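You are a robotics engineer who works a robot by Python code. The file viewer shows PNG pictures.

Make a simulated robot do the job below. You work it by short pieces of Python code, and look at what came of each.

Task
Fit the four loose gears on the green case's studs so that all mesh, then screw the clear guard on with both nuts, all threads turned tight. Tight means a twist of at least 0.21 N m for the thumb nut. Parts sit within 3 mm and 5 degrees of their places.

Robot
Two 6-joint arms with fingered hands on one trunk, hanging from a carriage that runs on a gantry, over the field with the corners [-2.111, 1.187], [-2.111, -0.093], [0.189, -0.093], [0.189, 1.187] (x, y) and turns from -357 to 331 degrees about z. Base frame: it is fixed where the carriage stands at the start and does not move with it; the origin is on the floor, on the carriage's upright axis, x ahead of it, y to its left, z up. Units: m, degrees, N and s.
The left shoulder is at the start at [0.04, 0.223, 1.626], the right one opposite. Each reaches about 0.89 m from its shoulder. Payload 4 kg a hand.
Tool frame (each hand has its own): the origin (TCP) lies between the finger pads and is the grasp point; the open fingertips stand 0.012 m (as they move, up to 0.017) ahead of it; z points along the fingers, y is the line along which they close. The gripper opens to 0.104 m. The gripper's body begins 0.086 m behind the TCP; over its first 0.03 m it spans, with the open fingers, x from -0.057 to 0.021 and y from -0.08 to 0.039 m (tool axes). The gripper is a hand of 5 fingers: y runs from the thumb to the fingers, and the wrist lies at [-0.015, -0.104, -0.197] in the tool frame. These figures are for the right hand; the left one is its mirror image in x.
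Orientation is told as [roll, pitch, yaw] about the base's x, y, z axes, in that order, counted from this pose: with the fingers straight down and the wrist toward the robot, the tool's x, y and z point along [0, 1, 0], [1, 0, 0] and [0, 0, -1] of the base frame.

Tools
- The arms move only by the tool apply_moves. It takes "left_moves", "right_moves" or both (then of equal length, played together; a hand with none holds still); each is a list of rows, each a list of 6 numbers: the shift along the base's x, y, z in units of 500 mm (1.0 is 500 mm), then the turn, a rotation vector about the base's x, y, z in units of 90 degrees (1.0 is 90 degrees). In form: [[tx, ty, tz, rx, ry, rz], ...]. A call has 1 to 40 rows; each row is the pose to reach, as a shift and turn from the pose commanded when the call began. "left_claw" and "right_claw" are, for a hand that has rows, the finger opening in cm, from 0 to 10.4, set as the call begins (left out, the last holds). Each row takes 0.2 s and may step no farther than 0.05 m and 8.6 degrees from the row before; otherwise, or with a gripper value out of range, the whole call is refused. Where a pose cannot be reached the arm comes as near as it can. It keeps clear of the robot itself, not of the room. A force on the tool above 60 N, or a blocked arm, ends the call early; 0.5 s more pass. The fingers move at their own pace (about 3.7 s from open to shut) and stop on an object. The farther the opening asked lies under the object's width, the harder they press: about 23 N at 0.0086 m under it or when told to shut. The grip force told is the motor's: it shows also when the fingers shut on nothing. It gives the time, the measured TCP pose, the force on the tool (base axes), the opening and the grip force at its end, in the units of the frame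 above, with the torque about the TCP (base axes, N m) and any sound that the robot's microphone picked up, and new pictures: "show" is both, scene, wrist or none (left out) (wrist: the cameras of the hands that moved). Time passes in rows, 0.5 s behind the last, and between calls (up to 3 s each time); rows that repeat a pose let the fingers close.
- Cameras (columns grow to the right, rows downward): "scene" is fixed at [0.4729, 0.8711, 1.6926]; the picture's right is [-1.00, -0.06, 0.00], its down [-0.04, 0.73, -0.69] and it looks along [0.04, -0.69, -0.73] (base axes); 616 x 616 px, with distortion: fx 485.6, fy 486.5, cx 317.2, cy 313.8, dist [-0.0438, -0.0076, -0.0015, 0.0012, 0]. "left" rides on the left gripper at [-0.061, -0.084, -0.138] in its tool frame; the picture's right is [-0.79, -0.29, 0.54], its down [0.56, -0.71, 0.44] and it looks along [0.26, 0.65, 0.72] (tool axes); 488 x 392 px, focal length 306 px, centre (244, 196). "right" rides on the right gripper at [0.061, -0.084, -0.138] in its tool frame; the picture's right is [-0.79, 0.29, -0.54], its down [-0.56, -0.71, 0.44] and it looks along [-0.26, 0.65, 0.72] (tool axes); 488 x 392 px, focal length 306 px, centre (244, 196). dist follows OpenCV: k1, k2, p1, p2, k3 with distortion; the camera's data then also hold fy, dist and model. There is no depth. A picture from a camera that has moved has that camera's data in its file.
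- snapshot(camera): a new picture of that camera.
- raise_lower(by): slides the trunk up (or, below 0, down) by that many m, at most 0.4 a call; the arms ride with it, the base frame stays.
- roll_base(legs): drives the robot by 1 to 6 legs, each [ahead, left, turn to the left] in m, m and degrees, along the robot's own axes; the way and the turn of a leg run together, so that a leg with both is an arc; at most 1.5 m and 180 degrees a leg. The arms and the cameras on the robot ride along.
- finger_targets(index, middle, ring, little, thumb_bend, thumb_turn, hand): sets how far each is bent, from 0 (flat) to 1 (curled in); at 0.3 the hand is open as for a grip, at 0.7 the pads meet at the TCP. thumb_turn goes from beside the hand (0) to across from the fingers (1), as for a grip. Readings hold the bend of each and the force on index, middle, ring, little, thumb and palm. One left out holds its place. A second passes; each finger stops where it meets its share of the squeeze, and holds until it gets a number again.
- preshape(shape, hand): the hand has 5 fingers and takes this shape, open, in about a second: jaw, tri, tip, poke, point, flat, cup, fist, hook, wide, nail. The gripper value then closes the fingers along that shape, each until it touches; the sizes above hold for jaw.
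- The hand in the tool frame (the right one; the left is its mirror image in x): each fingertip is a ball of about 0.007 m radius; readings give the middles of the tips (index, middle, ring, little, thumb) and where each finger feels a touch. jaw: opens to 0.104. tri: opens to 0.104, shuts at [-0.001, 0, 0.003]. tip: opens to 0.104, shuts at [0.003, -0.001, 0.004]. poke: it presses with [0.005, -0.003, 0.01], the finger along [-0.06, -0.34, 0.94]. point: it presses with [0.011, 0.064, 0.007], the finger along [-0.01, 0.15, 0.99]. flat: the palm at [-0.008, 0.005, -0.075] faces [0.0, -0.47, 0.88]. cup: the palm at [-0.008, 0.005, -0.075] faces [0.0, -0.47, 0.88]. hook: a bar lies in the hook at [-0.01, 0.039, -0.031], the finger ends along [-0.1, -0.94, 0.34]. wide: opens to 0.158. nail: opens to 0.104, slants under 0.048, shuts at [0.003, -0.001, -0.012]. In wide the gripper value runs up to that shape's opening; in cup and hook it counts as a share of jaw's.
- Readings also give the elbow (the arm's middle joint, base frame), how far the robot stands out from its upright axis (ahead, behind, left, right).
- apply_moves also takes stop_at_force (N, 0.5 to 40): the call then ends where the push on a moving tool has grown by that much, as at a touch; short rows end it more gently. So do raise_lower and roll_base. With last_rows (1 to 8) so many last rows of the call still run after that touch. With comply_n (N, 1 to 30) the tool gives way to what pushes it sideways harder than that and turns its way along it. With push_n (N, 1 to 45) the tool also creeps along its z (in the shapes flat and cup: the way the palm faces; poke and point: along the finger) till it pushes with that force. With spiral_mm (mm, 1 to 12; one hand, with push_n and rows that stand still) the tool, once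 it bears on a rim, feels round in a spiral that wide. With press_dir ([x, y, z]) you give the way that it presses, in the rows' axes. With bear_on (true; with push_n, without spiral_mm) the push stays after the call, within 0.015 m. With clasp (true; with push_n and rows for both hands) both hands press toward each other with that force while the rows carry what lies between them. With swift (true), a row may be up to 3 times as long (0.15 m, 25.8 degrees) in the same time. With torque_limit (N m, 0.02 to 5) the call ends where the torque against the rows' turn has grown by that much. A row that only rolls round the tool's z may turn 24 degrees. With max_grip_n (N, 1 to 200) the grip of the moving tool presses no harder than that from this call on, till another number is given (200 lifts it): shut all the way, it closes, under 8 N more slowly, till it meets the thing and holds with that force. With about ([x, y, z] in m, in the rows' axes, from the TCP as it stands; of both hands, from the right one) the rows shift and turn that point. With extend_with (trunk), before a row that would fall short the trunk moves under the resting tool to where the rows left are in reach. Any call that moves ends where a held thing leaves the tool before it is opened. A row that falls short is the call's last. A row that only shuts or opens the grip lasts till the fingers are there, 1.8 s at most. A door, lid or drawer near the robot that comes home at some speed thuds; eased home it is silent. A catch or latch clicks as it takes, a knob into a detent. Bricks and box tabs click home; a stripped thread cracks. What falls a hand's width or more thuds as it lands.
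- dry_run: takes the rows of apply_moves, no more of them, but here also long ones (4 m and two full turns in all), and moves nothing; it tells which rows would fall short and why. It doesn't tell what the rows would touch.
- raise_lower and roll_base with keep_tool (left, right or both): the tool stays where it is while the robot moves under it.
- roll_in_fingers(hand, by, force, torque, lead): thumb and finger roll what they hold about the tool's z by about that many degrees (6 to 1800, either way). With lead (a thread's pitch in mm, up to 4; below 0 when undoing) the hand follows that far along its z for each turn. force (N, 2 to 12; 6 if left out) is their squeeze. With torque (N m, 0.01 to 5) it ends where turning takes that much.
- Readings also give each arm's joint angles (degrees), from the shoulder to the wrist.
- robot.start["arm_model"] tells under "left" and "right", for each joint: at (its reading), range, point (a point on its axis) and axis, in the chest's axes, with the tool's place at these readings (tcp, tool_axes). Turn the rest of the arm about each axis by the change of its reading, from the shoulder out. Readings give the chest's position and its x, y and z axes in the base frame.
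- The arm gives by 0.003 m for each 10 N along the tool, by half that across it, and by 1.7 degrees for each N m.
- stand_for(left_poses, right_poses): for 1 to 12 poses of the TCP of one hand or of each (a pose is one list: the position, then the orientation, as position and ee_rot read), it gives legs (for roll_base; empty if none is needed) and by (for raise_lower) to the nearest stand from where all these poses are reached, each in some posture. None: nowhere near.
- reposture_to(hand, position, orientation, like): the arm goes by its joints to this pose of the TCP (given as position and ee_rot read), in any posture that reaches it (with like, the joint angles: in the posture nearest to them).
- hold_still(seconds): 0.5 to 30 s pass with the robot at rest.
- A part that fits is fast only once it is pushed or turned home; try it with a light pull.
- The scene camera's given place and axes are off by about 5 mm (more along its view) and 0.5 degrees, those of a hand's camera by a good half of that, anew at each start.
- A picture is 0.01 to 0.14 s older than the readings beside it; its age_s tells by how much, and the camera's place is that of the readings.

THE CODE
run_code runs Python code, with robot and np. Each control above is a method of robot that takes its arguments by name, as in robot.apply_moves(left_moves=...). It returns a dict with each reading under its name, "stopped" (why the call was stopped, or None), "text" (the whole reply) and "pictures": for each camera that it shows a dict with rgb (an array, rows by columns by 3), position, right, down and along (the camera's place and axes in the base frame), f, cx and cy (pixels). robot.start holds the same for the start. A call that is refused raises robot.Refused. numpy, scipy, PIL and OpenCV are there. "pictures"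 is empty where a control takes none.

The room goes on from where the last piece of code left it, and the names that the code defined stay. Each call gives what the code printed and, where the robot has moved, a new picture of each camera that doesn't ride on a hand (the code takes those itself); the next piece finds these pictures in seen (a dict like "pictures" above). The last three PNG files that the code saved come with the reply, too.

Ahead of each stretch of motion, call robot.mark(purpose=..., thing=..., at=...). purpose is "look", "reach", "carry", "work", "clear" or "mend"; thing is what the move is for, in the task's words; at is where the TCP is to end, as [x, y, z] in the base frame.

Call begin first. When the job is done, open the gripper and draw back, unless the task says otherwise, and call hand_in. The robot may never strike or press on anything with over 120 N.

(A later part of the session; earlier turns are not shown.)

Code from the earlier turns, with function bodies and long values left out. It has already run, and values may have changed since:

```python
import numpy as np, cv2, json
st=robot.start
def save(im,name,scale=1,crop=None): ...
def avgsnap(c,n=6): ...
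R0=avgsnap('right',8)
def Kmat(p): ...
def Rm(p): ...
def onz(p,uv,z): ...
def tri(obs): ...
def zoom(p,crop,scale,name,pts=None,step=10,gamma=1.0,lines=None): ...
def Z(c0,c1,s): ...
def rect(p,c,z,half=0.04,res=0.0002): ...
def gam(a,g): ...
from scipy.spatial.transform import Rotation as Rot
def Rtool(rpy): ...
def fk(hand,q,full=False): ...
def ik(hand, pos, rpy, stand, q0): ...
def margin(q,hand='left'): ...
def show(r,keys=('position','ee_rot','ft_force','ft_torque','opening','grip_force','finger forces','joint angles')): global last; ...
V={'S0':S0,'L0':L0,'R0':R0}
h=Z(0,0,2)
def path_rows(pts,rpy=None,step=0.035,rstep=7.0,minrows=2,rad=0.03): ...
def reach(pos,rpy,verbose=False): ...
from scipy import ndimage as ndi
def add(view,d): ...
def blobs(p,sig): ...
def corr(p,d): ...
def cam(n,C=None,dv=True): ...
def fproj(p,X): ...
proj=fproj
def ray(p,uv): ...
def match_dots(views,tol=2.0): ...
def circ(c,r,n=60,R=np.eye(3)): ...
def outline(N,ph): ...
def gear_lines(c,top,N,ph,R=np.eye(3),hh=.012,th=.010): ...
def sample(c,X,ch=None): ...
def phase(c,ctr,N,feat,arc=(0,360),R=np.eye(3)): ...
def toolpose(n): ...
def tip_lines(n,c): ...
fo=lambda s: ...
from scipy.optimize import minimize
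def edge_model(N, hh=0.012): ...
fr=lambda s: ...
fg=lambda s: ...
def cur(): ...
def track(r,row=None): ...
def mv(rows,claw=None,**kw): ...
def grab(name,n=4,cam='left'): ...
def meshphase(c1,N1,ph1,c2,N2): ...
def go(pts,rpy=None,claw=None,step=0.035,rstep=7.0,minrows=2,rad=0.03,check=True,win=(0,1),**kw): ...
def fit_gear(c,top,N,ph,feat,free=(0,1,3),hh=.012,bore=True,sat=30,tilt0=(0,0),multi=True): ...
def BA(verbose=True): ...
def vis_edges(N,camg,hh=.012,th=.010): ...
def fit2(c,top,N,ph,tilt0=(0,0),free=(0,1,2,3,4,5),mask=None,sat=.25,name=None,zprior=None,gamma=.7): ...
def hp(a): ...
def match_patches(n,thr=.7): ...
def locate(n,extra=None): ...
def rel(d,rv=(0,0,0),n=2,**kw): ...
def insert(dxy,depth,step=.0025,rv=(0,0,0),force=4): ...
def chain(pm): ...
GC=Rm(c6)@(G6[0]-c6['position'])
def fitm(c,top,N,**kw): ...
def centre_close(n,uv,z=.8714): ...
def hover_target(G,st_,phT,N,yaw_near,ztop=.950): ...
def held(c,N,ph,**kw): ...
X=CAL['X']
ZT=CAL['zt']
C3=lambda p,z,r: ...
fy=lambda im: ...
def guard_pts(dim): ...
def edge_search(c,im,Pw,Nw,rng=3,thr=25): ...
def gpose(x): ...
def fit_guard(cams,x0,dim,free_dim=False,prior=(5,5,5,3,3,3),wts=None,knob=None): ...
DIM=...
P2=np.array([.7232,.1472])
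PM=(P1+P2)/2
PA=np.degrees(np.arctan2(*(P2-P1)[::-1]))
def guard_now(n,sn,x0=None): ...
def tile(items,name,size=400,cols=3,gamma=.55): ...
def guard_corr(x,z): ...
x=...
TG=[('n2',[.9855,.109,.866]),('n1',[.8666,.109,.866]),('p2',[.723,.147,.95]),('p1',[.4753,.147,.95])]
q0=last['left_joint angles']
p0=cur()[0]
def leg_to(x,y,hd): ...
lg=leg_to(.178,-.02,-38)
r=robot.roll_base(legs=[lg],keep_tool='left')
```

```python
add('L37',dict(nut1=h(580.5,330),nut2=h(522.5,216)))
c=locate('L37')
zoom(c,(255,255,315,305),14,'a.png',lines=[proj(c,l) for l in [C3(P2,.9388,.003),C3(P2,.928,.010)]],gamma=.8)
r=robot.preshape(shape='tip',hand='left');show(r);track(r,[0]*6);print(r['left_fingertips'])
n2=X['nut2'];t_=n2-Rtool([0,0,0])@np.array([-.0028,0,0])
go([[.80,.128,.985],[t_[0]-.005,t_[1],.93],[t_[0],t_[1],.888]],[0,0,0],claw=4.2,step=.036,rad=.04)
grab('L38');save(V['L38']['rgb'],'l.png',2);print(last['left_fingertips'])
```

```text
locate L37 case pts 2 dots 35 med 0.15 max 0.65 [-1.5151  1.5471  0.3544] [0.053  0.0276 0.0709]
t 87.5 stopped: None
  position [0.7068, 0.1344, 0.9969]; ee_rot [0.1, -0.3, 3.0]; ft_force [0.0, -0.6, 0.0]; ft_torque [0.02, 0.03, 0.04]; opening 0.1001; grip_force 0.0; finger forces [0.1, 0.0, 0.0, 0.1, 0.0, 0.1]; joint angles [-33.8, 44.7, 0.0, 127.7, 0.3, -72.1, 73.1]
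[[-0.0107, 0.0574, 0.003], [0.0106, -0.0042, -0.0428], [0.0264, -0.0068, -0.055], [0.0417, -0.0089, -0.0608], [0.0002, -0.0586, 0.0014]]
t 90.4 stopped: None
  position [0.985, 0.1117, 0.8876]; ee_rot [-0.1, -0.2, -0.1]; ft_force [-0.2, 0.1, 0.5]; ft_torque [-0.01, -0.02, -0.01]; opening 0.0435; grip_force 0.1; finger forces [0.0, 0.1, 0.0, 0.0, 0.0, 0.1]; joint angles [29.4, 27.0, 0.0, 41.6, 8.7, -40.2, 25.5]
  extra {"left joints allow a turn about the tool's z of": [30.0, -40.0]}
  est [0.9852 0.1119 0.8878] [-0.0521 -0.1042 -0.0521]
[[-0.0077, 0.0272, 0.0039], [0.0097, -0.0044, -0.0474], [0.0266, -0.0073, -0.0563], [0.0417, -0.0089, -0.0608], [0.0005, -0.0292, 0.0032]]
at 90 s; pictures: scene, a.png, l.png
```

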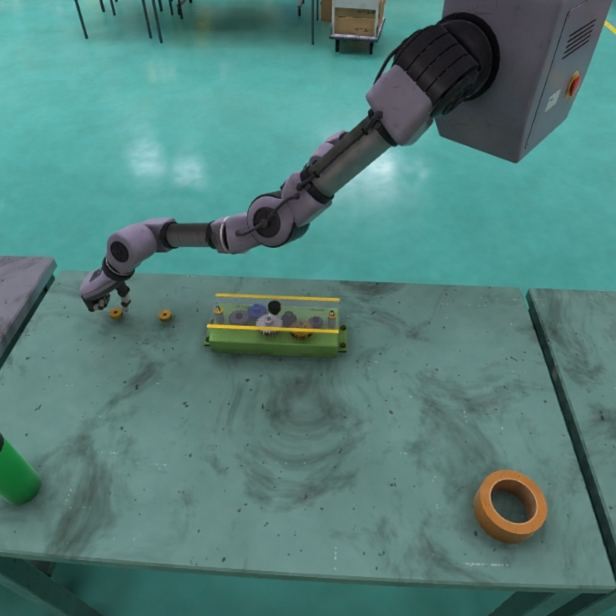

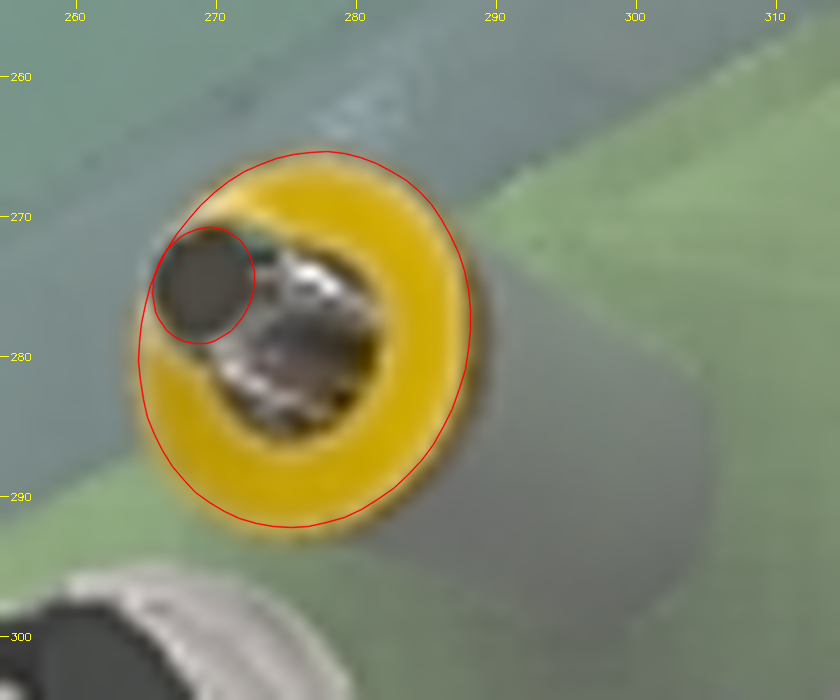

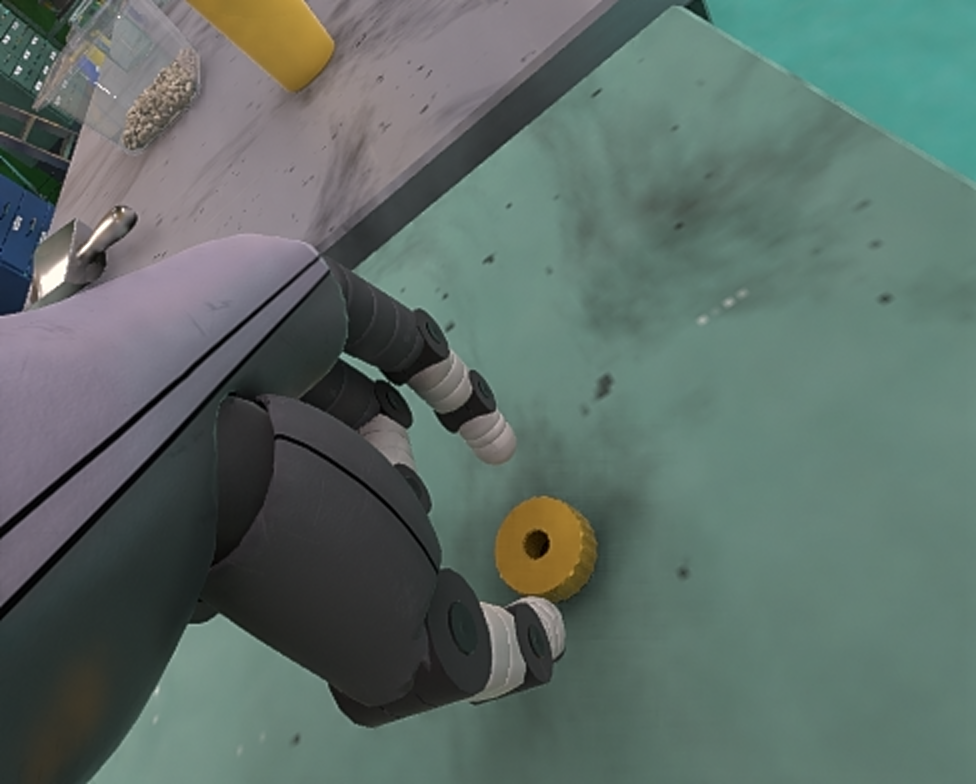

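```python
add('L38',dict(nut2=h(537,544.5)))
c=locate('L38')
RCT=Rm(cam('L0',dv=False))@Rtool(st['left_ee_rot'])   # tool axes -> camera axes
def tool2cam(v): return GC+RCT@(np.array(v)-np.array([.002,-.0011,.0002]))
def cam2tool(c,Xw): return RCT.T@(Rm(c)@(Xw-c['position'])-GC)+np.array([.002,-.0011,.0002])
NC=tool2cam([-.0033,-.001,-.0015])
nt=onz(c,h(537,544.5),ZT+.016);print(nt)
def nut_lines(t,R=np.eye(3)): return [circ(t,.015,R=R),circ(t,.0043,R=R),circ(t-.010*R[:,2],.015,R=R)]
zoom(c,(235,235,310,310),10,'a.png',lines=[proj(c,l) for l in nut_lines(nt)],gamma=.7)
d=nt-Rm(c).T@NC-c['position'];print(d)
assert np.abs(d[:2]).max()<.008
p0=cur()[0]
go([p0+[d[0],d[1],d[2]*.4],p0+d],[0,0,0],step=.008,stop_at_force=5)
grab('L39');c=locate('L39');zoom(c,(195,200,315,330),6,'l.png',lines=[proj(c,l) for l in nut_lines(nt)],gamma=.7);print(cam2tool(c,nt))
```

```text
locate L38 case pts 1 dots 5 med 0.42 max 0.93 [-1.3454 -0.1912 -1.3276] [0.1309 0.0772 0.1072]
[0.9856 0.1092 0.8652]
[ 0.0006  0.0008 -0.0236]
t 91.7 stopped: None
  position [0.9861, 0.1127, 0.865]; ee_rot [0.0, -0.3, -0.1]; ft_force [-0.2, 0.1, 0.2]; ft_torque [0.0, -0.02, -0.01]; opening 0.0435; grip_force 0.1; finger forces [0.1, 0.0, 0.0, 0.0, 0.0, 0.0]; joint angles [34.0, 25.7, 0.0, 30.1, 7.8, -32.9, 23.5]
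  extra {"left joints allow a turn about the tool's z of": [10.0, -20.0]}
  est [0.986  0.1127 0.8644] [-0.     -0.1058 -0.0353]
locate L39 case pts 0 dots 4 med 0.51 max 0.74 [-0.2541 -0.9187 -0.3502] [ 0.0686 -0.0201  0.1609]
[-0.0039 -0.0014 -0.0012]
at 92 s; pictures: scene, a.png, l.png
```

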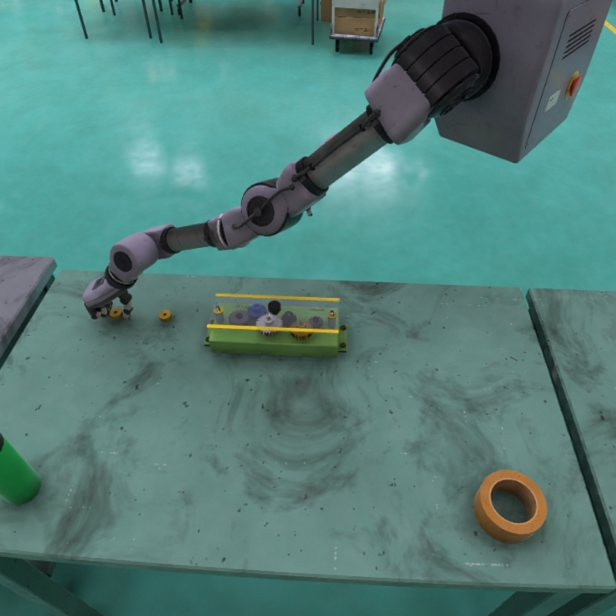

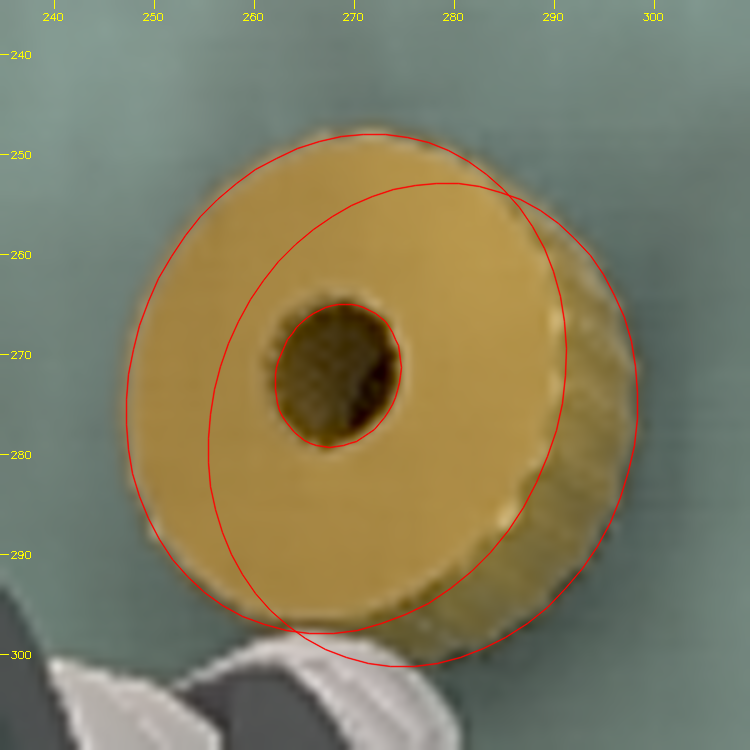

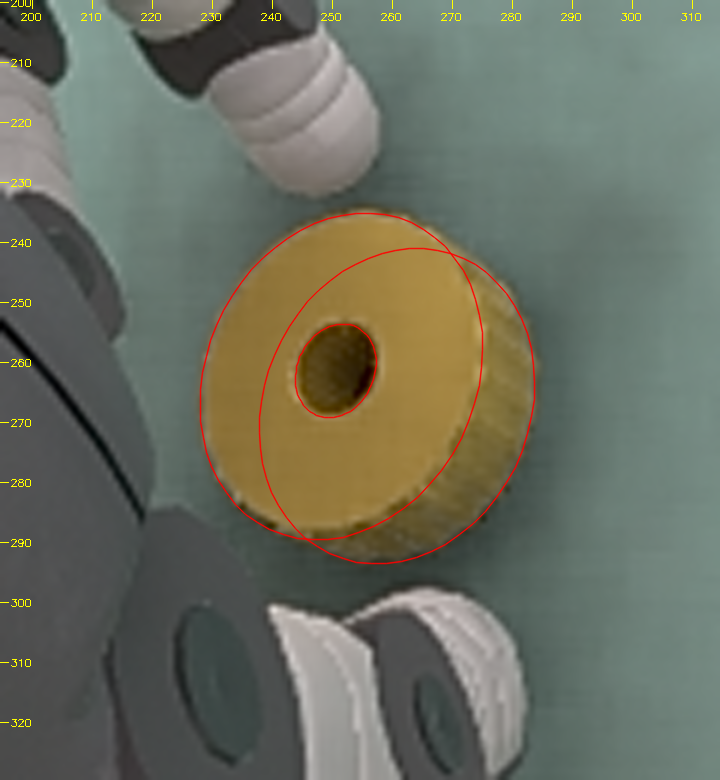

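```python
mv([[0,-.0008,-.0006,0,0,0]]*7,claw=0,max_grip_n=8);print(last['left_fingertips'])
grab('L40');c=locate('L40')
def fit_nut(c,top,free=(0,1,3,4),mask=None,name=None,sat=.25,tilt0=(0,0),extra=[]):
    im=np.log(np.asarray(c['rgb'],float)+15);co=[ndi.spline_filter(im[...,k]) for k in range(3)];free=list(free)
    a=np.linspace(0,2*np.pi,90,endpoint=False);E=np.c_[np.cos(a),np.sin(a),0*a];T_=np.c_[-np.sin(a),np.cos(a),0*a]
    def pose(x):
        f=np.zeros(5);f[free]=x;v=np.array(top)-c['position'];v=v/v[2]
        return np.array(top)+np.array([f[0],f[1],0])*1e-3+v*f[2]*1e-3,Rot.from_rotvec(np.radians([f[3]+tilt0[0],f[4]+tilt0[1],0])).as_matrix()
    x=np.zeros(len(free))
    for d in (1.5,.8,.8):
        t,R=pose(x);v=R.T@(c['position']-t);near=E@v>.015
        P=np.vstack([E*.0148,E[::2]*.0043,E[near]*.0148-[0,0,.010]]);D=np.vstack([T_,T_[::2],T_[near]])
        uv=proj(c,t+P@R.T);dd=proj(c,t+(P+D*1e-4)@R.T)-uv;nn=np.c_[dd[:,1],-dd[:,0]];nn/=np.linalg.norm(nn,axis=1,keepdims=True)
        if mask is not None:
            ok=ndi.map_coordinates(mask,[uv[:,1],uv[:,0]],order=0)==0;P,nn=P[ok],nn[ok]
        def cost(x):
            t,R=pose(x);uv=proj(c,t+P@R.T);q=np.vstack([uv+d*nn,uv-d*nn])
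            s=np.array([ndi.map_coordinates(k,[q[:,1],q[:,0]],prefilter=False,mode='nearest') for k in co]);s=s[:,:len(P)]-s[:,len(P):]
            s=s+(s-s.mean(0))
            return -np.tanh(np.linalg.norm(s,axis=0)/1.7/sat/2).mean()
        s=minimize(cost,x,method='Nelder-Mead',options=dict(initial_simplex=np.vstack([x,x+np.eye(len(x))*.7]),xatol=.01,fatol=1e-6,maxiter=1500));x=s.x
    t,R=pose(x)
    if name: zoom(c,(205,210,315,320),8,name,lines=[[q,q+.05] for q in proj(c,t+P@R.T)]+[proj(c,l) for l in extra],gamma=.7)
    return t,np.degrees(Rot.from_matrix(R).as_rotvec())[:2],-s.fun
NM=np.zeros((392,488),np.uint8);cv2.fillPoly(NM,[np.array([(215,270),(232,279),(250,280),(262,278),(274,286),(278,310),(215,330)])],1)
N0=fit_nut(c,nt,mask=NM,name='a.png');print(N0,cam2tool(c,N0[0]))
NC=Rm(c)@(N0[0]-c['position'])
assert last['left_grip_force']>4 and last['left_opening']>.018
p0,e0=cur();yaw=10
tgt=np.r_[P2,.9388+.016+.007]-Rot.from_euler('z',yaw-e0[2],degrees=True).apply(N0[0]-p0);print(tgt)
robot.mark(purpose='carry',thing='far thumb nut',at=[float(tgt[0]),float(tgt[1]),0.952])
go([[p0[0]-.002,p0[1],.915],[.84,.135,.985],[tgt[0]+.004,tgt[1],.985],tgt],[0,0,yaw],step=.038,rad=.035,win=(.2,.95))
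grab('L41');c=locate('L41')
N1=fit_nut(c,c['position']+Rm(c).T@NC,mask=NM,name='b.png',extra=[C3(P2,.9388,.003),C3(P2,.928,.01)]);print(N1,N1[0][:2]-P2,cam2tool(c,N1[0]))
save(V['L41']['rgb'],'l.png',2)
```

```text
t 94.3 stopped: None
  position [0.9872, 0.1131, 0.8635]; ee_rot [0.0, -0.3, -0.1]; ft_force [-0.9, 0.5, -0.2]; ft_torque [0.01, 0.0, 0.0]; opening 0.0221; grip_force 8.1; finger forces [7.4, 0.1, 0.1, 0.1, 7.5, 0.0]; joint angles [34.3, 25.6, 0.0, 29.5, 7.7, -32.5, 23.5]
  extra {'left_mean force': [0.1, 0.13, 0.37], 'left_touch': [[-0.006, 0.0129, 0.0043], None, None, None, [-0.0009, -0.0163, 0.0025]], 'right_mean force': [0.36, -0.07, -0.03], "left joints allow a turn about the tool's z of": [10.0, -20.0]}
  est [0.9863 0.1125 0.864 ] [-0.     -0.1585 -0.0528]
[[-0.0074, 0.0167, 0.0039], [0.0095, -0.0031, -0.0588], [0.0274, -0.0054, -0.0648], [0.0429, -0.0079, -0.0705], [0.0009, -0.0206, 0.0035]]
locate L40 case pts 0 dots 5 med 0.32 max 0.8 [ 0.096  -0.1597 -0.6611] [ 0.0196 -0.0758  0.1136]
(array([0.9859, 0.1093, 0.8652]), array([ 0.5682, -0.6025]), np.float64(0.7619199514348364)) [-0.0039 -0.0013 -0.0018]
[0.7231 0.1504 0.9606]
t 97.2 stopped: None
  position [0.7251, 0.1492, 0.9592]; ee_rot [-0.1, 0.4, 10.0]; ft_force [-0.3, 0.5, -0.8]; ft_torque [-0.02, -0.01, 0.0]; opening 0.0219; grip_force 8.3; finger forces [7.3, 0.0, 0.0, 0.0, 7.2, 0.0]; joint angles [-28.7, 38.0, 0.0, 118.8, -2.0, -71.0, 72.2]
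  extra {'left_touch': [[-0.0064, 0.013, 0.0039], None, None, None, [-0.0011, -0.0164, 0.0031]], "left joints allow a turn about the tool's z of": [70.0, -60.0]}
  est [0.724  0.1499 0.96  ] [-0.0442  0.1768 10.    ]
locate L41 case pts 0 dots 35 med 0.27 max 0.95 [ 0.989  -0.7451  0.6961] [-0.0204  0.1243  0.0673]
(array([0.7256, 0.146 , 0.9595]), array([-1.7586,  2.9428]), np.float64(0.7787323745224409)) [ 0.0024 -0.0012] [-0.0037 -0.0012 -0.0018]
at 97 s; pictures: scene, a.png, b.png, l.png
```

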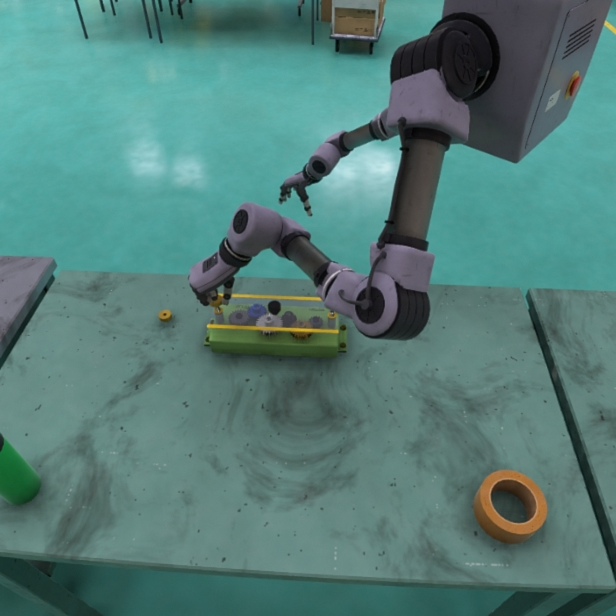

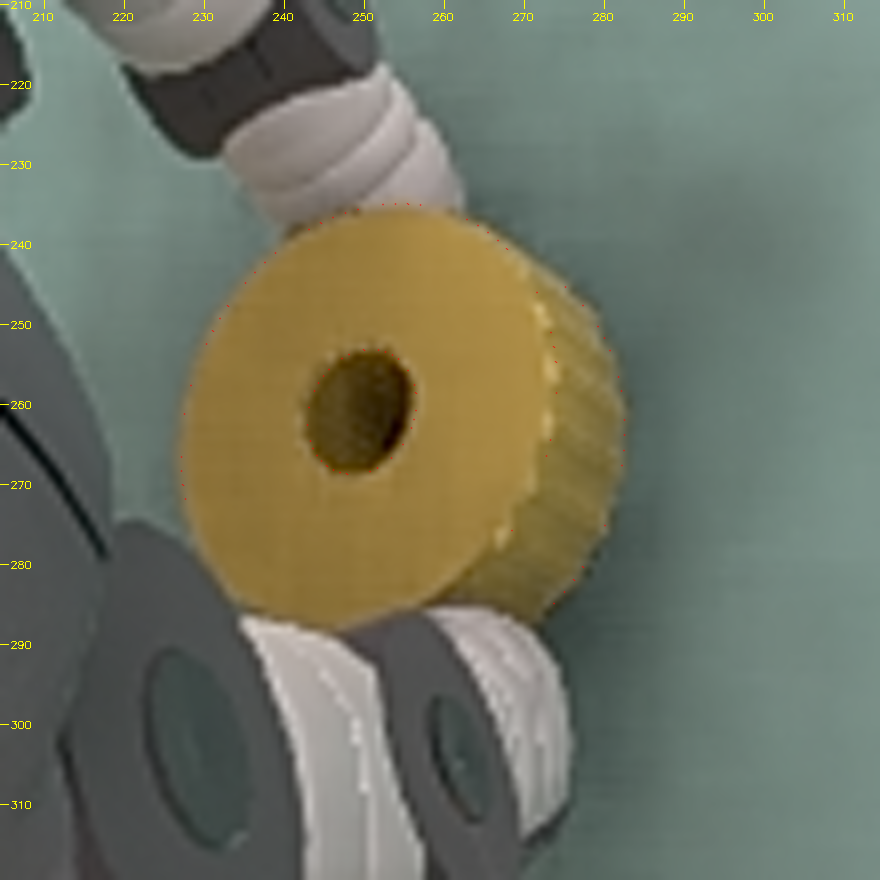

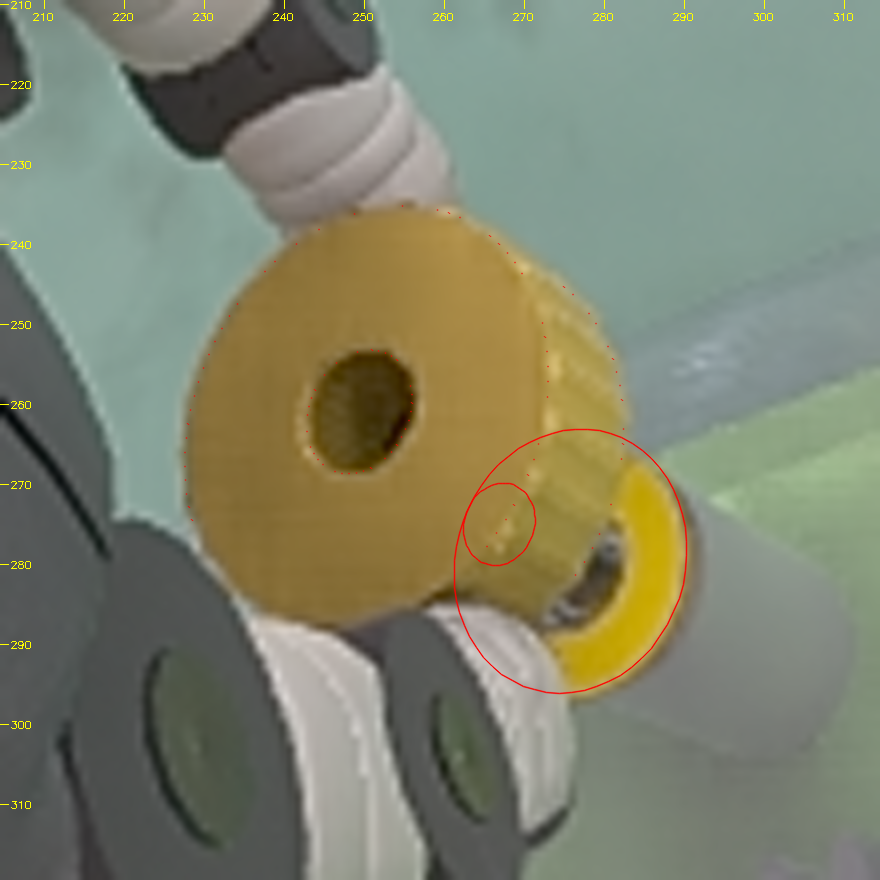

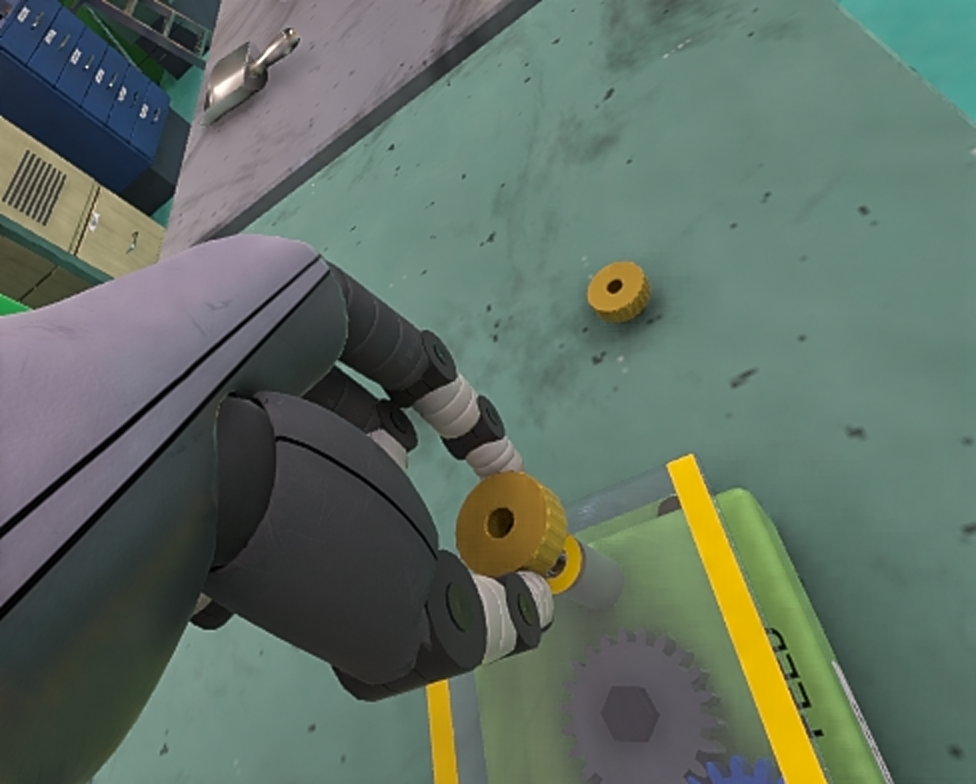

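```python
xs0=np.r_[PM*1e3,928.0,0,0,PA]
def ring(c,s):
    x,_=fit_guard([c],xs0,DIM,prior=(5,5,.01,.01,.01,1));t,R=gpose(x);return t+R@[s*DIM[5],0,0]
RING2=ring(cam('L37'),1);off=ring(c,1)-RING2;print(RING2,off)
N1=fit_nut(c,c['position']+Rm(c).T@NC,free=(0,1),mask=NM)
dxy=P2+off[:2]-N1[0][:2];print(dxy)
assert np.abs(dxy).max()<.004
rel([dxy[0],dxy[1],-.0025],[0,-.2,0],2)
grab('L42');c=locate('L42');off=ring(c,1)-RING2
N1=fit_nut(c,c['position']+Rm(c).T@NC,free=(0,1),mask=NM);dxy=P2+off[:2]-N1[0][:2];print(N1,off,dxy)
assert np.abs(dxy).max()<.002
insert(dxy*.8,.008,step=.001,force=3)
grab('L43');c=locate('L43');off=ring(c,1)-RING2
N1=fit_nut(c,c['position']+Rm(c).T@NC,mask=NM,name='b.png',extra=[C3(P2,.928,.01)]);print(N1,off,P2+off[:2]-N1[0][:2])
```

```text
guard fit pts [91] rms 0.31
guard fit pts [62] rms 0.28
[0.7229 0.1475 0.928 ] [-0.0002 -0.      0.    ]
[-0.0023  0.0015]
t 97.9 stopped: None
  position [0.7216, 0.1506, 0.9559]; ee_rot [0.1, 0.4, 10.1]; ft_force [-0.6, -0.3, -0.6]; ft_torque [0.02, -0.07, -0.03]; opening 0.0219; grip_force 7.9; finger forces [7.3, 0.1, 0.1, 0.1, 7.4, 0.1]; joint angles [-29.4, 38.1, 0.0, 118.7, -2.2, -70.5, 72.6]
  extra {'left_touch': [[-0.0066, 0.013, 0.0037], None, None, None, [-0.0014, -0.0161, 0.0031]], "left joints allow a turn about the tool's z of": [70.0, -60.0]}
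  est [0.7216 0.1511 0.957 ] [-0.0224  0.1126 10.0316]
locate L42 case pts 0 dots 33 med 0.27 max 0.95 [-0.6392 -0.0933  1.3338] [ 0.0632 -0.0846 -0.0464]
guard fit pts [64] rms 0.31
(array([0.7226, 0.1477, 0.9569]), array([0., 0.]), np.float64(0.7551651779796207)) [-0.  0.  0.] [ 0.0005 -0.0005]
t 100.4 stopped: stopped in row 8 (left hand): the force on the tool changed by as much as was asked; the commanded pose now lies on the row's line, as far along as the tool got
  position [0.7238, 0.1505, 0.9493]; ee_rot [0.1, -0.3, 9.9]; ft_force [3.1, -0.5, -0.6]; ft_torque [-0.01, -0.05, -0.02]; opening 0.0214; grip_force 8.3; finger forces [9.0, 0.1, 0.0, 0.0, 6.2, 0.0]; joint angles [-29.0, 36.1, 0.0, 117.4, -4.0, -69.2, 71.7]
  extra {'left_touch': [[-0.006, 0.0134, 0.0049], None, None, None, [-0.0012, -0.015, 0.0026]], "left joints allow a turn about the tool's z of": [90.0, -70.0], 'stopped in row 8 (left hand)': "the force on the tool changed by as much as was asked; the commanded pose now lies on the row's line, as far along as the tool got"}
  est [0.7238 0.1505 0.9493] [ 0.1 -0.3  9.9]
locate L43 case pts 0 dots 33 med 0.26 max 0.95 [-0.2647  0.3992  0.4443] [ 0.0235 -0.069   0.0923]
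guard fit pts [50] rms 0.21
(array([0.7233, 0.147 , 0.9493]), array([1.2107, 0.5527]), np.float64(0.7745268149630936)) [-0.  0.  0.] [-0.0001  0.0002]
at 100 s; pictures: scene, b.png
```

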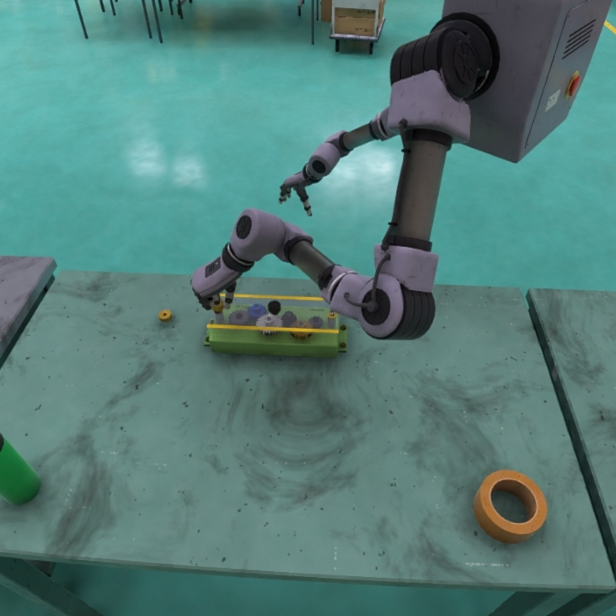

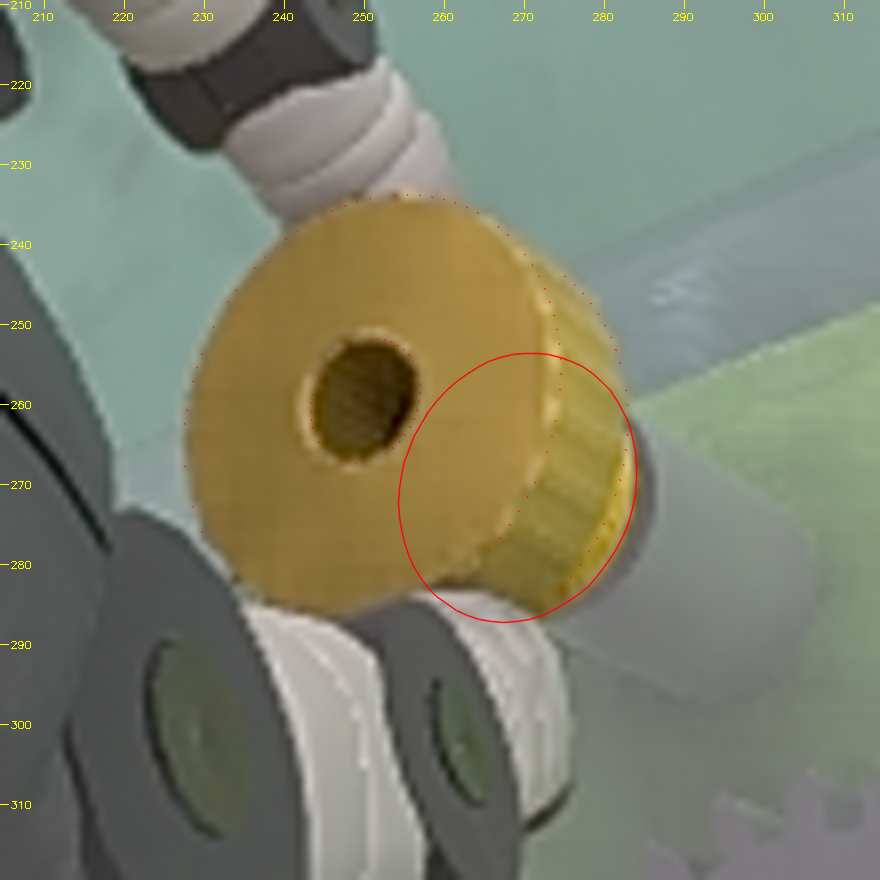

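```python
robot.mark(purpose='work',thing='far thumb nut',at=[0.724,0.150,0.943])
mv([[.0014,0,-.001,0,0,0],[.0014,0,-.002,0,0,0],[.0014,0,-.003,0,0,0],[.0014,0,-.003,0,0,0],[.0014,0,-.003,0,0,0]])
def nut_now(n,Pp,name='b.png'):
    grab(n);c=locate(n);best=None
    for z in np.arange(.942,.954,.002):
        g=fit_nut(c,np.r_[Pp,z],free=(0,1),mask=NM)
        if best is None or g[2]>best[2]: best=g
    o=c['position'];v=best[0]-o;s=((Pp-o[:2])@v[:2])/(v[:2]@v[:2]);t=o+s*v
    g=fit_nut(c,t,mask=NM,name=name)
    print('nut top z on axis %.4f, side error %s mm, tilt %s, score %.2f, in tool %s'%(t[2],np.round((t[:2]-Pp)*1e3,2),np.round(g[1],1),g[2],cam2tool(c,t)))
    return t
nut_now('L44',P2)
```

```text
t 101.5 stopped: None
  position [0.7223, 0.1509, 0.9471]; ee_rot [0.0, -0.3, 9.9]; ft_force [-0.3, 0.2, -0.1]; ft_torque [0.01, -0.02, -0.01]; opening 0.0214; grip_force 8.3; finger forces [8.2, 0.1, 0.0, 0.1, 7.4, 0.1]; joint angles [-28.9, 36.0, 0.0, 117.2, -4.0, -69.1, 71.6]
  extra {'left_mean force': [0.46, -0.01, 1.53], 'left_touch': [[-0.005, 0.0136, 0.0061], None, None, None, [-0.0009, -0.015, 0.0029]], 'right_mean force': [0.02, -0.04, -0.21], "left joints allow a turn about the tool's z of": [90.0, -70.0]}
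  est [0.7234 0.1507 0.9474] [ 0.0495 -0.3     9.9   ]
locate L44 case pts 0 dots 31 med 0.21 max 0.95 [ 0.746   1.2249 -0.3776] [-0.0284 -0.0371  0.1042]
nut top z on axis 0.9499, side error [ 0.2  -0.19] mm, tilt [-2.8  1.3], score 0.77, in tool [-0.0042 -0.001  -0.0028]
at 102 s; pictures: scene, b.png
```

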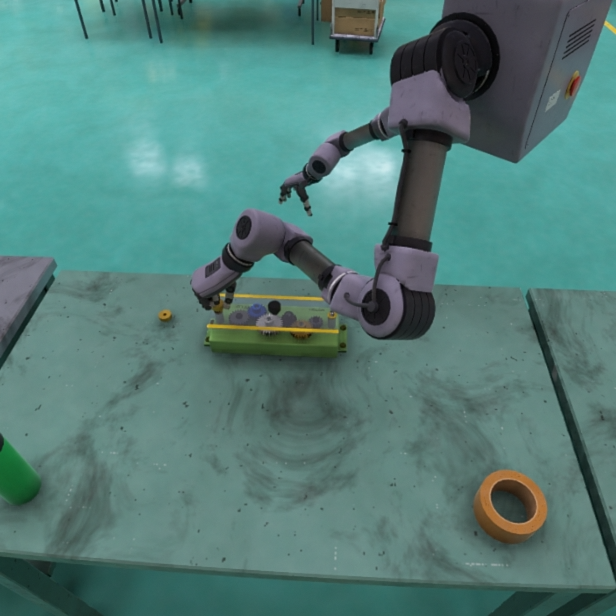

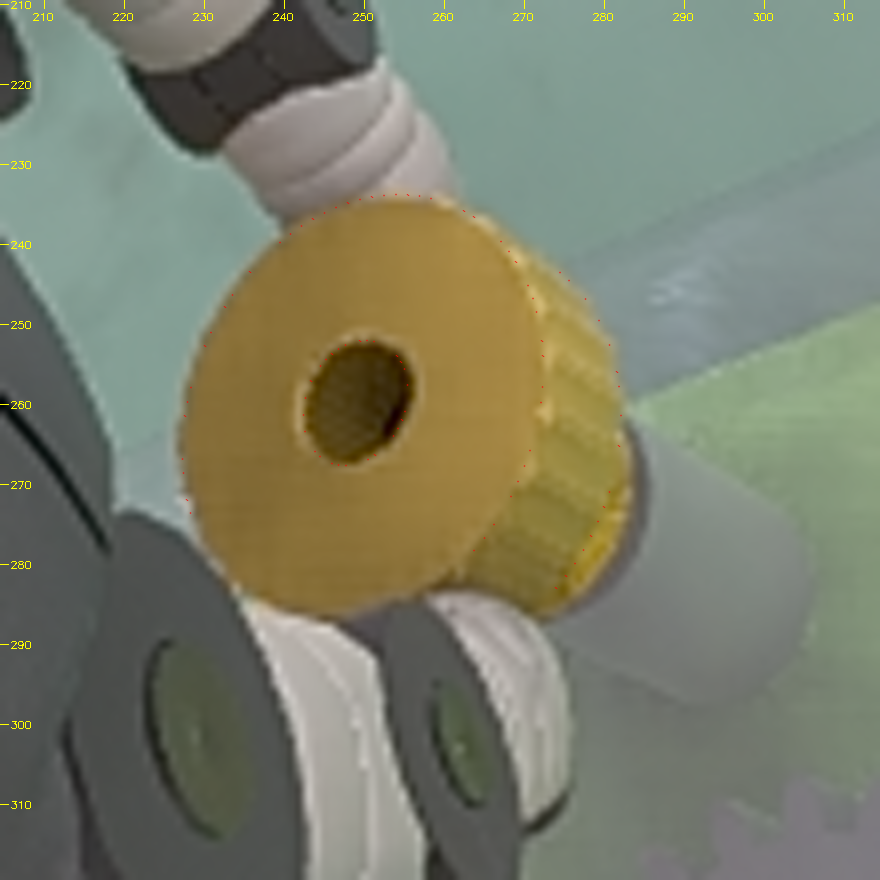

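```python
r=robot.roll_in_fingers(hand='left',by=360,force=6,torque=.1,lead=1.25);show(r);track(r);print(r['left_fingertips'])
nut_now('L45',P2)
```

```text
t 132.8 stopped: None
  position [0.7226, 0.1451, 0.9461]; ee_rot [0.2, -0.1, -49.9]; ft_force [0.3, 1.4, 0.2]; ft_torque [-0.01, 0.02, 0.03]; opening 0.0343; grip_force 0.0; finger forces [0.0, 0.0, 0.1, 0.0, 0.0, 0.1]; joint angles [-47.4, 69.0, 0.0, 112.1, 26.3, -19.3, 34.6]
  extra {'left_mean force': [-0.44, -0.09, -0.25], 'right_mean force': [0.03, -0.04, -0.05], 'fingers rolled': 360.0, 'strokes': 4}
[[-0.008, 0.024, 0.0033], [0.0096, -0.0041, -0.0475], [0.0265, -0.0067, -0.0566], [0.0422, -0.011, -0.0621], [0.0, -0.0255, 0.0029]]
locate L45 case pts 1 dots 12 med 0.04 max 0.11 [ 0.7963 -0.1759  0.5718] [ 0.0078  0.0409 -0.0433]
nut top z on axis 0.9484, side error [-0.02 -0.1 ] mm, tilt [ 1.3 -0.1], score 0.82, in tool [ 0.0002 -0.0018 -0.0024]
at 133 s; pictures: scene, b.png
```

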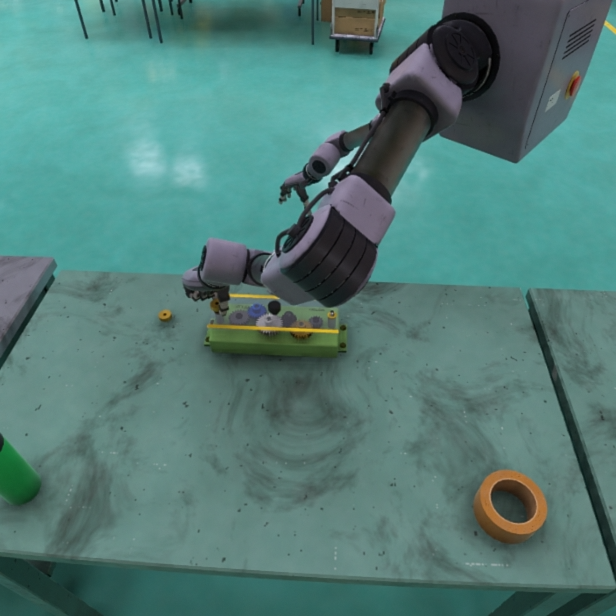

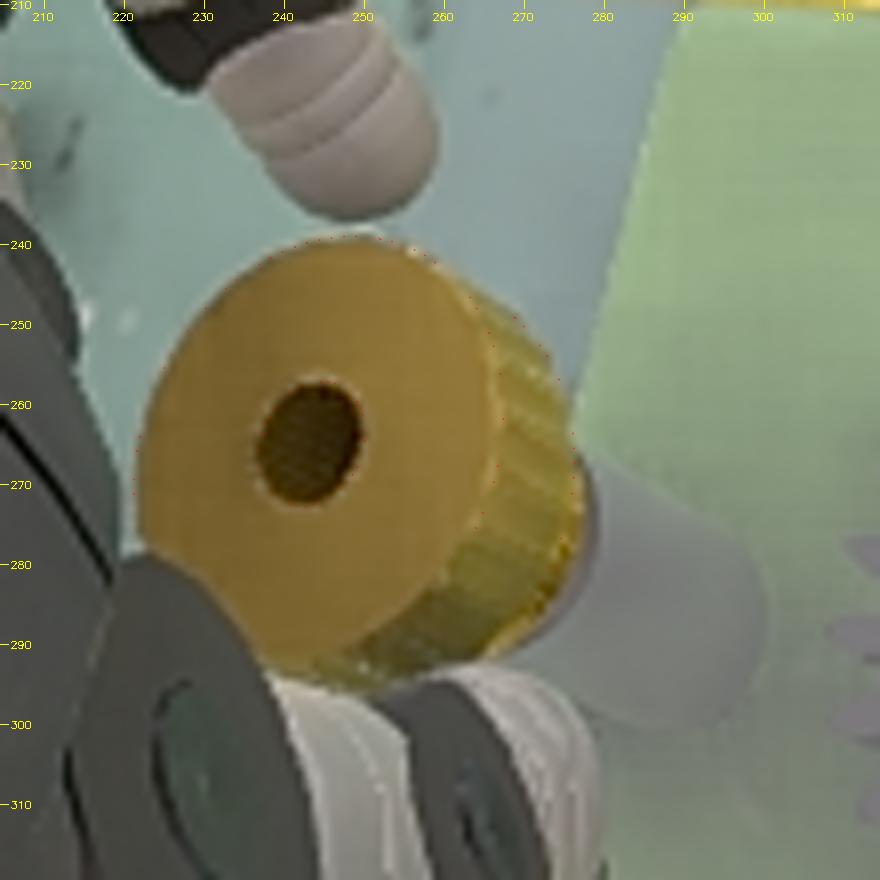

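```python
r=robot.roll_in_fingers(hand='left',by=480,force=6,torque=.1,lead=1.25);show(r);track(r);print(r['left_fingertips'])
nut_now('L46',P2)
```

```text
t 191.8 stopped: None
  position [0.7211, 0.1467, 0.9452]; ee_rot [0.4, -0.4, -39.9]; ft_force [-0.7, 0.1, -0.7]; ft_torque [0.03, -0.01, -0.03]; opening 0.031; grip_force 0.1; finger forces [0.0, 0.1, 0.0, 0.0, 0.1, 0.1]; joint angles [-46.0, 63.8, 0.0, 113.1, 15.4, -25.7, 47.6]
  extra {'left_mean force': [0.79, 0.08, -0.26], 'right_mean force': [-0.05, -0.03, 0.18], 'fingers rolled': 470.0, 'strokes': 8}
[[-0.0085, 0.023, 0.005], [0.0101, -0.003, -0.0477], [0.0265, -0.0067, -0.0566], [0.0423, -0.0102, -0.0634], [0.0005, -0.0252, 0.0034]]
locate L46 case pts 0 dots 13 med 0.09 max 0.51 [-0.5277 -0.6333 -0.2576] [0.0356 0.0394 0.0313]
nut top z on axis 0.9475, side error [-0.01 -0.36] mm, tilt [-1.5  2.9], score 0.81, in tool [ 0.0005  0.0006 -0.0026]
at 192 s; pictures: scene, b.png
```

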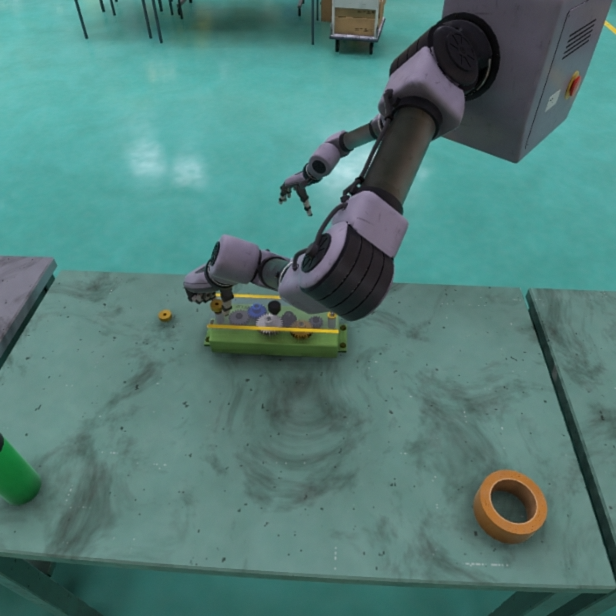

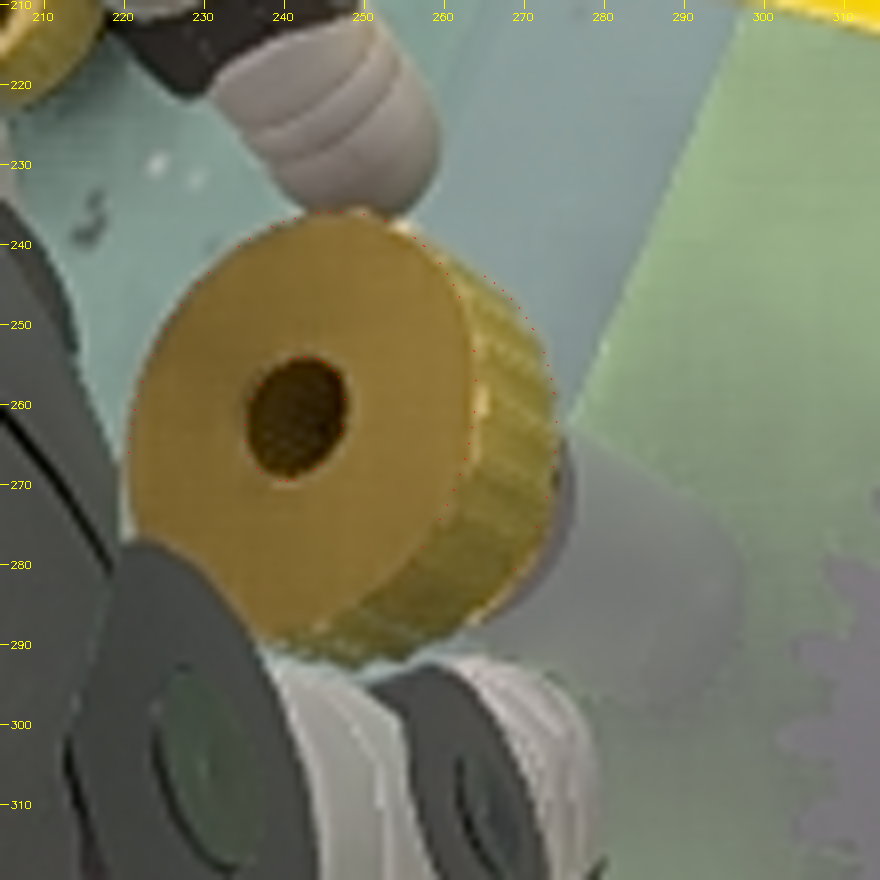

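```python
def swing(dyaw,nut_tool,shift=(0,0,0),claw=None,per=20,**kw):
    p0,e0=cur();ab=Rtool(e0)@np.array([nut_tool[0],nut_tool[1],0]);n=int(np.ceil(abs(dyaw)/per))
    rows=[]
    for i in range(1,n+1):
        u=i/n;d=ab-Rot.from_euler('z',dyaw*u,degrees=True).apply(ab)+np.array(shift)*u
        rows.append(list(d/.5)+[0,0,dyaw*u/90])
    d=robot.dry_run(left_moves=[[float(a) for a in w] for w in rows])
    if 'left hand would fall short' in d: raise RuntimeError(d['text'])
    return mv(rows,claw,**kw)
sh=Rtool([0,0,55])@np.array([.0005+.003,.0006+.001,0])+[0,0,.0004]
try: swing(95,[.0005,.0006],sh,claw=3.9,per=19)
except robot.Refused as e:
    print(e);swing(95,[.0005,.0006],sh,claw=3.9,per=8.5)
nut_now('L47',P2)
```

```text
t 193.3 stopped: None
  position [0.7205, 0.1496, 0.9455]; ee_rot [0.1, -0.1, 54.8]; ft_force [-0.4, 0.2, 0.2]; ft_torque [-0.01, -0.01, 0.01]; opening 0.0342; grip_force 0.0; finger forces [0.0, 0.1, 0.0, 0.0, 0.0, 0.0]; joint angles [-11.1, 19.7, 0.0, 108.1, -17.9, -99.9, 93.0]
  extra {"left joints allow a turn about the tool's z of": [110.0, -20.0]}
  est [0.7203 0.1494 0.9455] [ 0.2485 -0.2485 54.9485]
locate L47 case pts 0 dots 24 med 0.41 max 0.88 [ 1.3036 -0.7618  0.3024] [-0.1284 -0.0029  0.0576]
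nut top z on axis 0.9462, side error [0.65 0.02] mm, tilt [-2.5 -1.2], score 0.82, in tool [-0.0024 -0.0009 -0.0005]
at 193 s; pictures: scene, b.png
```

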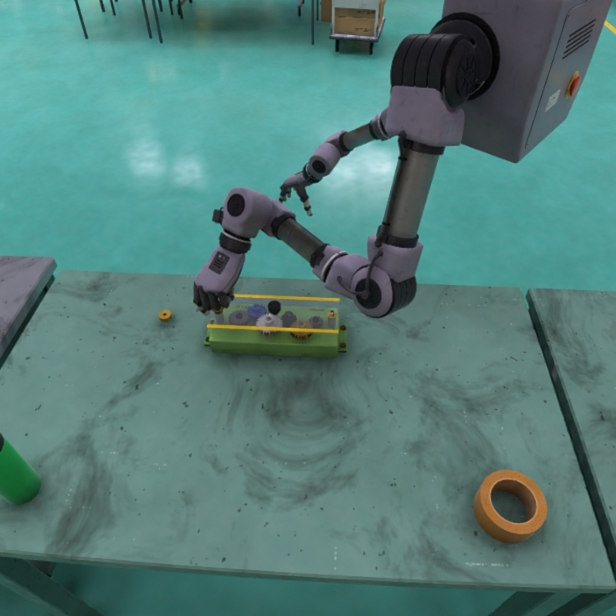

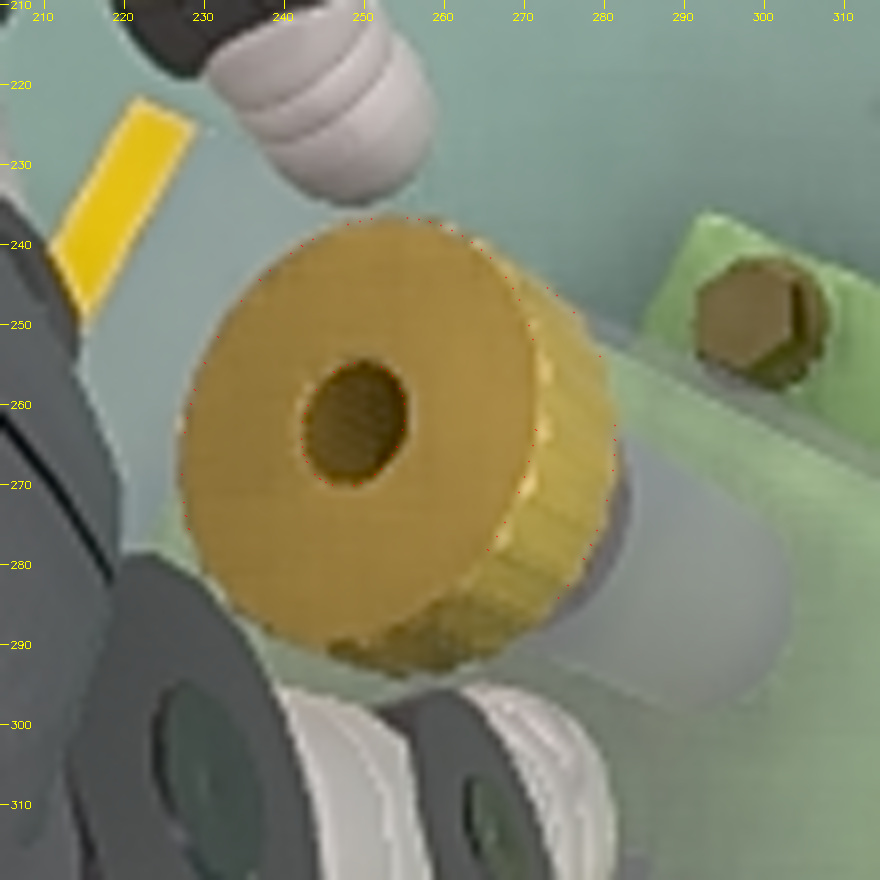

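```python
r=robot.roll_in_fingers(hand='left',by=1100,force=8,torque=.12,lead=1.25);show(r);track(r);print(r['left_fingertips'])
nut_now('L48',P2)
```

```text
t 254.1 stopped: None
  position [0.7217, 0.1467, 0.9457]; ee_rot [0.3, 1.0, -34.9]; ft_force [0.0, 0.2, -0.3]; ft_torque [0.04, 0.02, -0.01]; opening 0.031; grip_force 0.0; finger forces [0.1, 0.1, 0.0, 0.0, 0.0, 0.1]; joint angles [-43.6, 60.9, 0.0, 114.5, 15.7, -32.1, 48.8]
  extra {'left_mean force': [0.12, 0.18, -0.42], 'right_mean force': [0.13, -0.23, 0.08], 'fingers rolled': 570.0, 'strokes': 10}
[[-0.0073, 0.0222, 0.0042], [0.0103, -0.0039, -0.049], [0.0262, -0.0077, -0.0573], [0.0414, -0.0097, -0.0643], [-0.0002, -0.0242, 0.0031]]
locate L48 case pts 0 dots 17 med 0.1 max 0.51 [ 0.0565 -1.0385 -1.0465] [-0.015   0.0548 -0.0049]
nut top z on axis 0.9452, side error [ 0.01 -0.15] mm, tilt [-1.7  2.6], score 0.81, in tool [ 0.0007  0.     -0.0006]
at 254 s; pictures: scene, b.png
```

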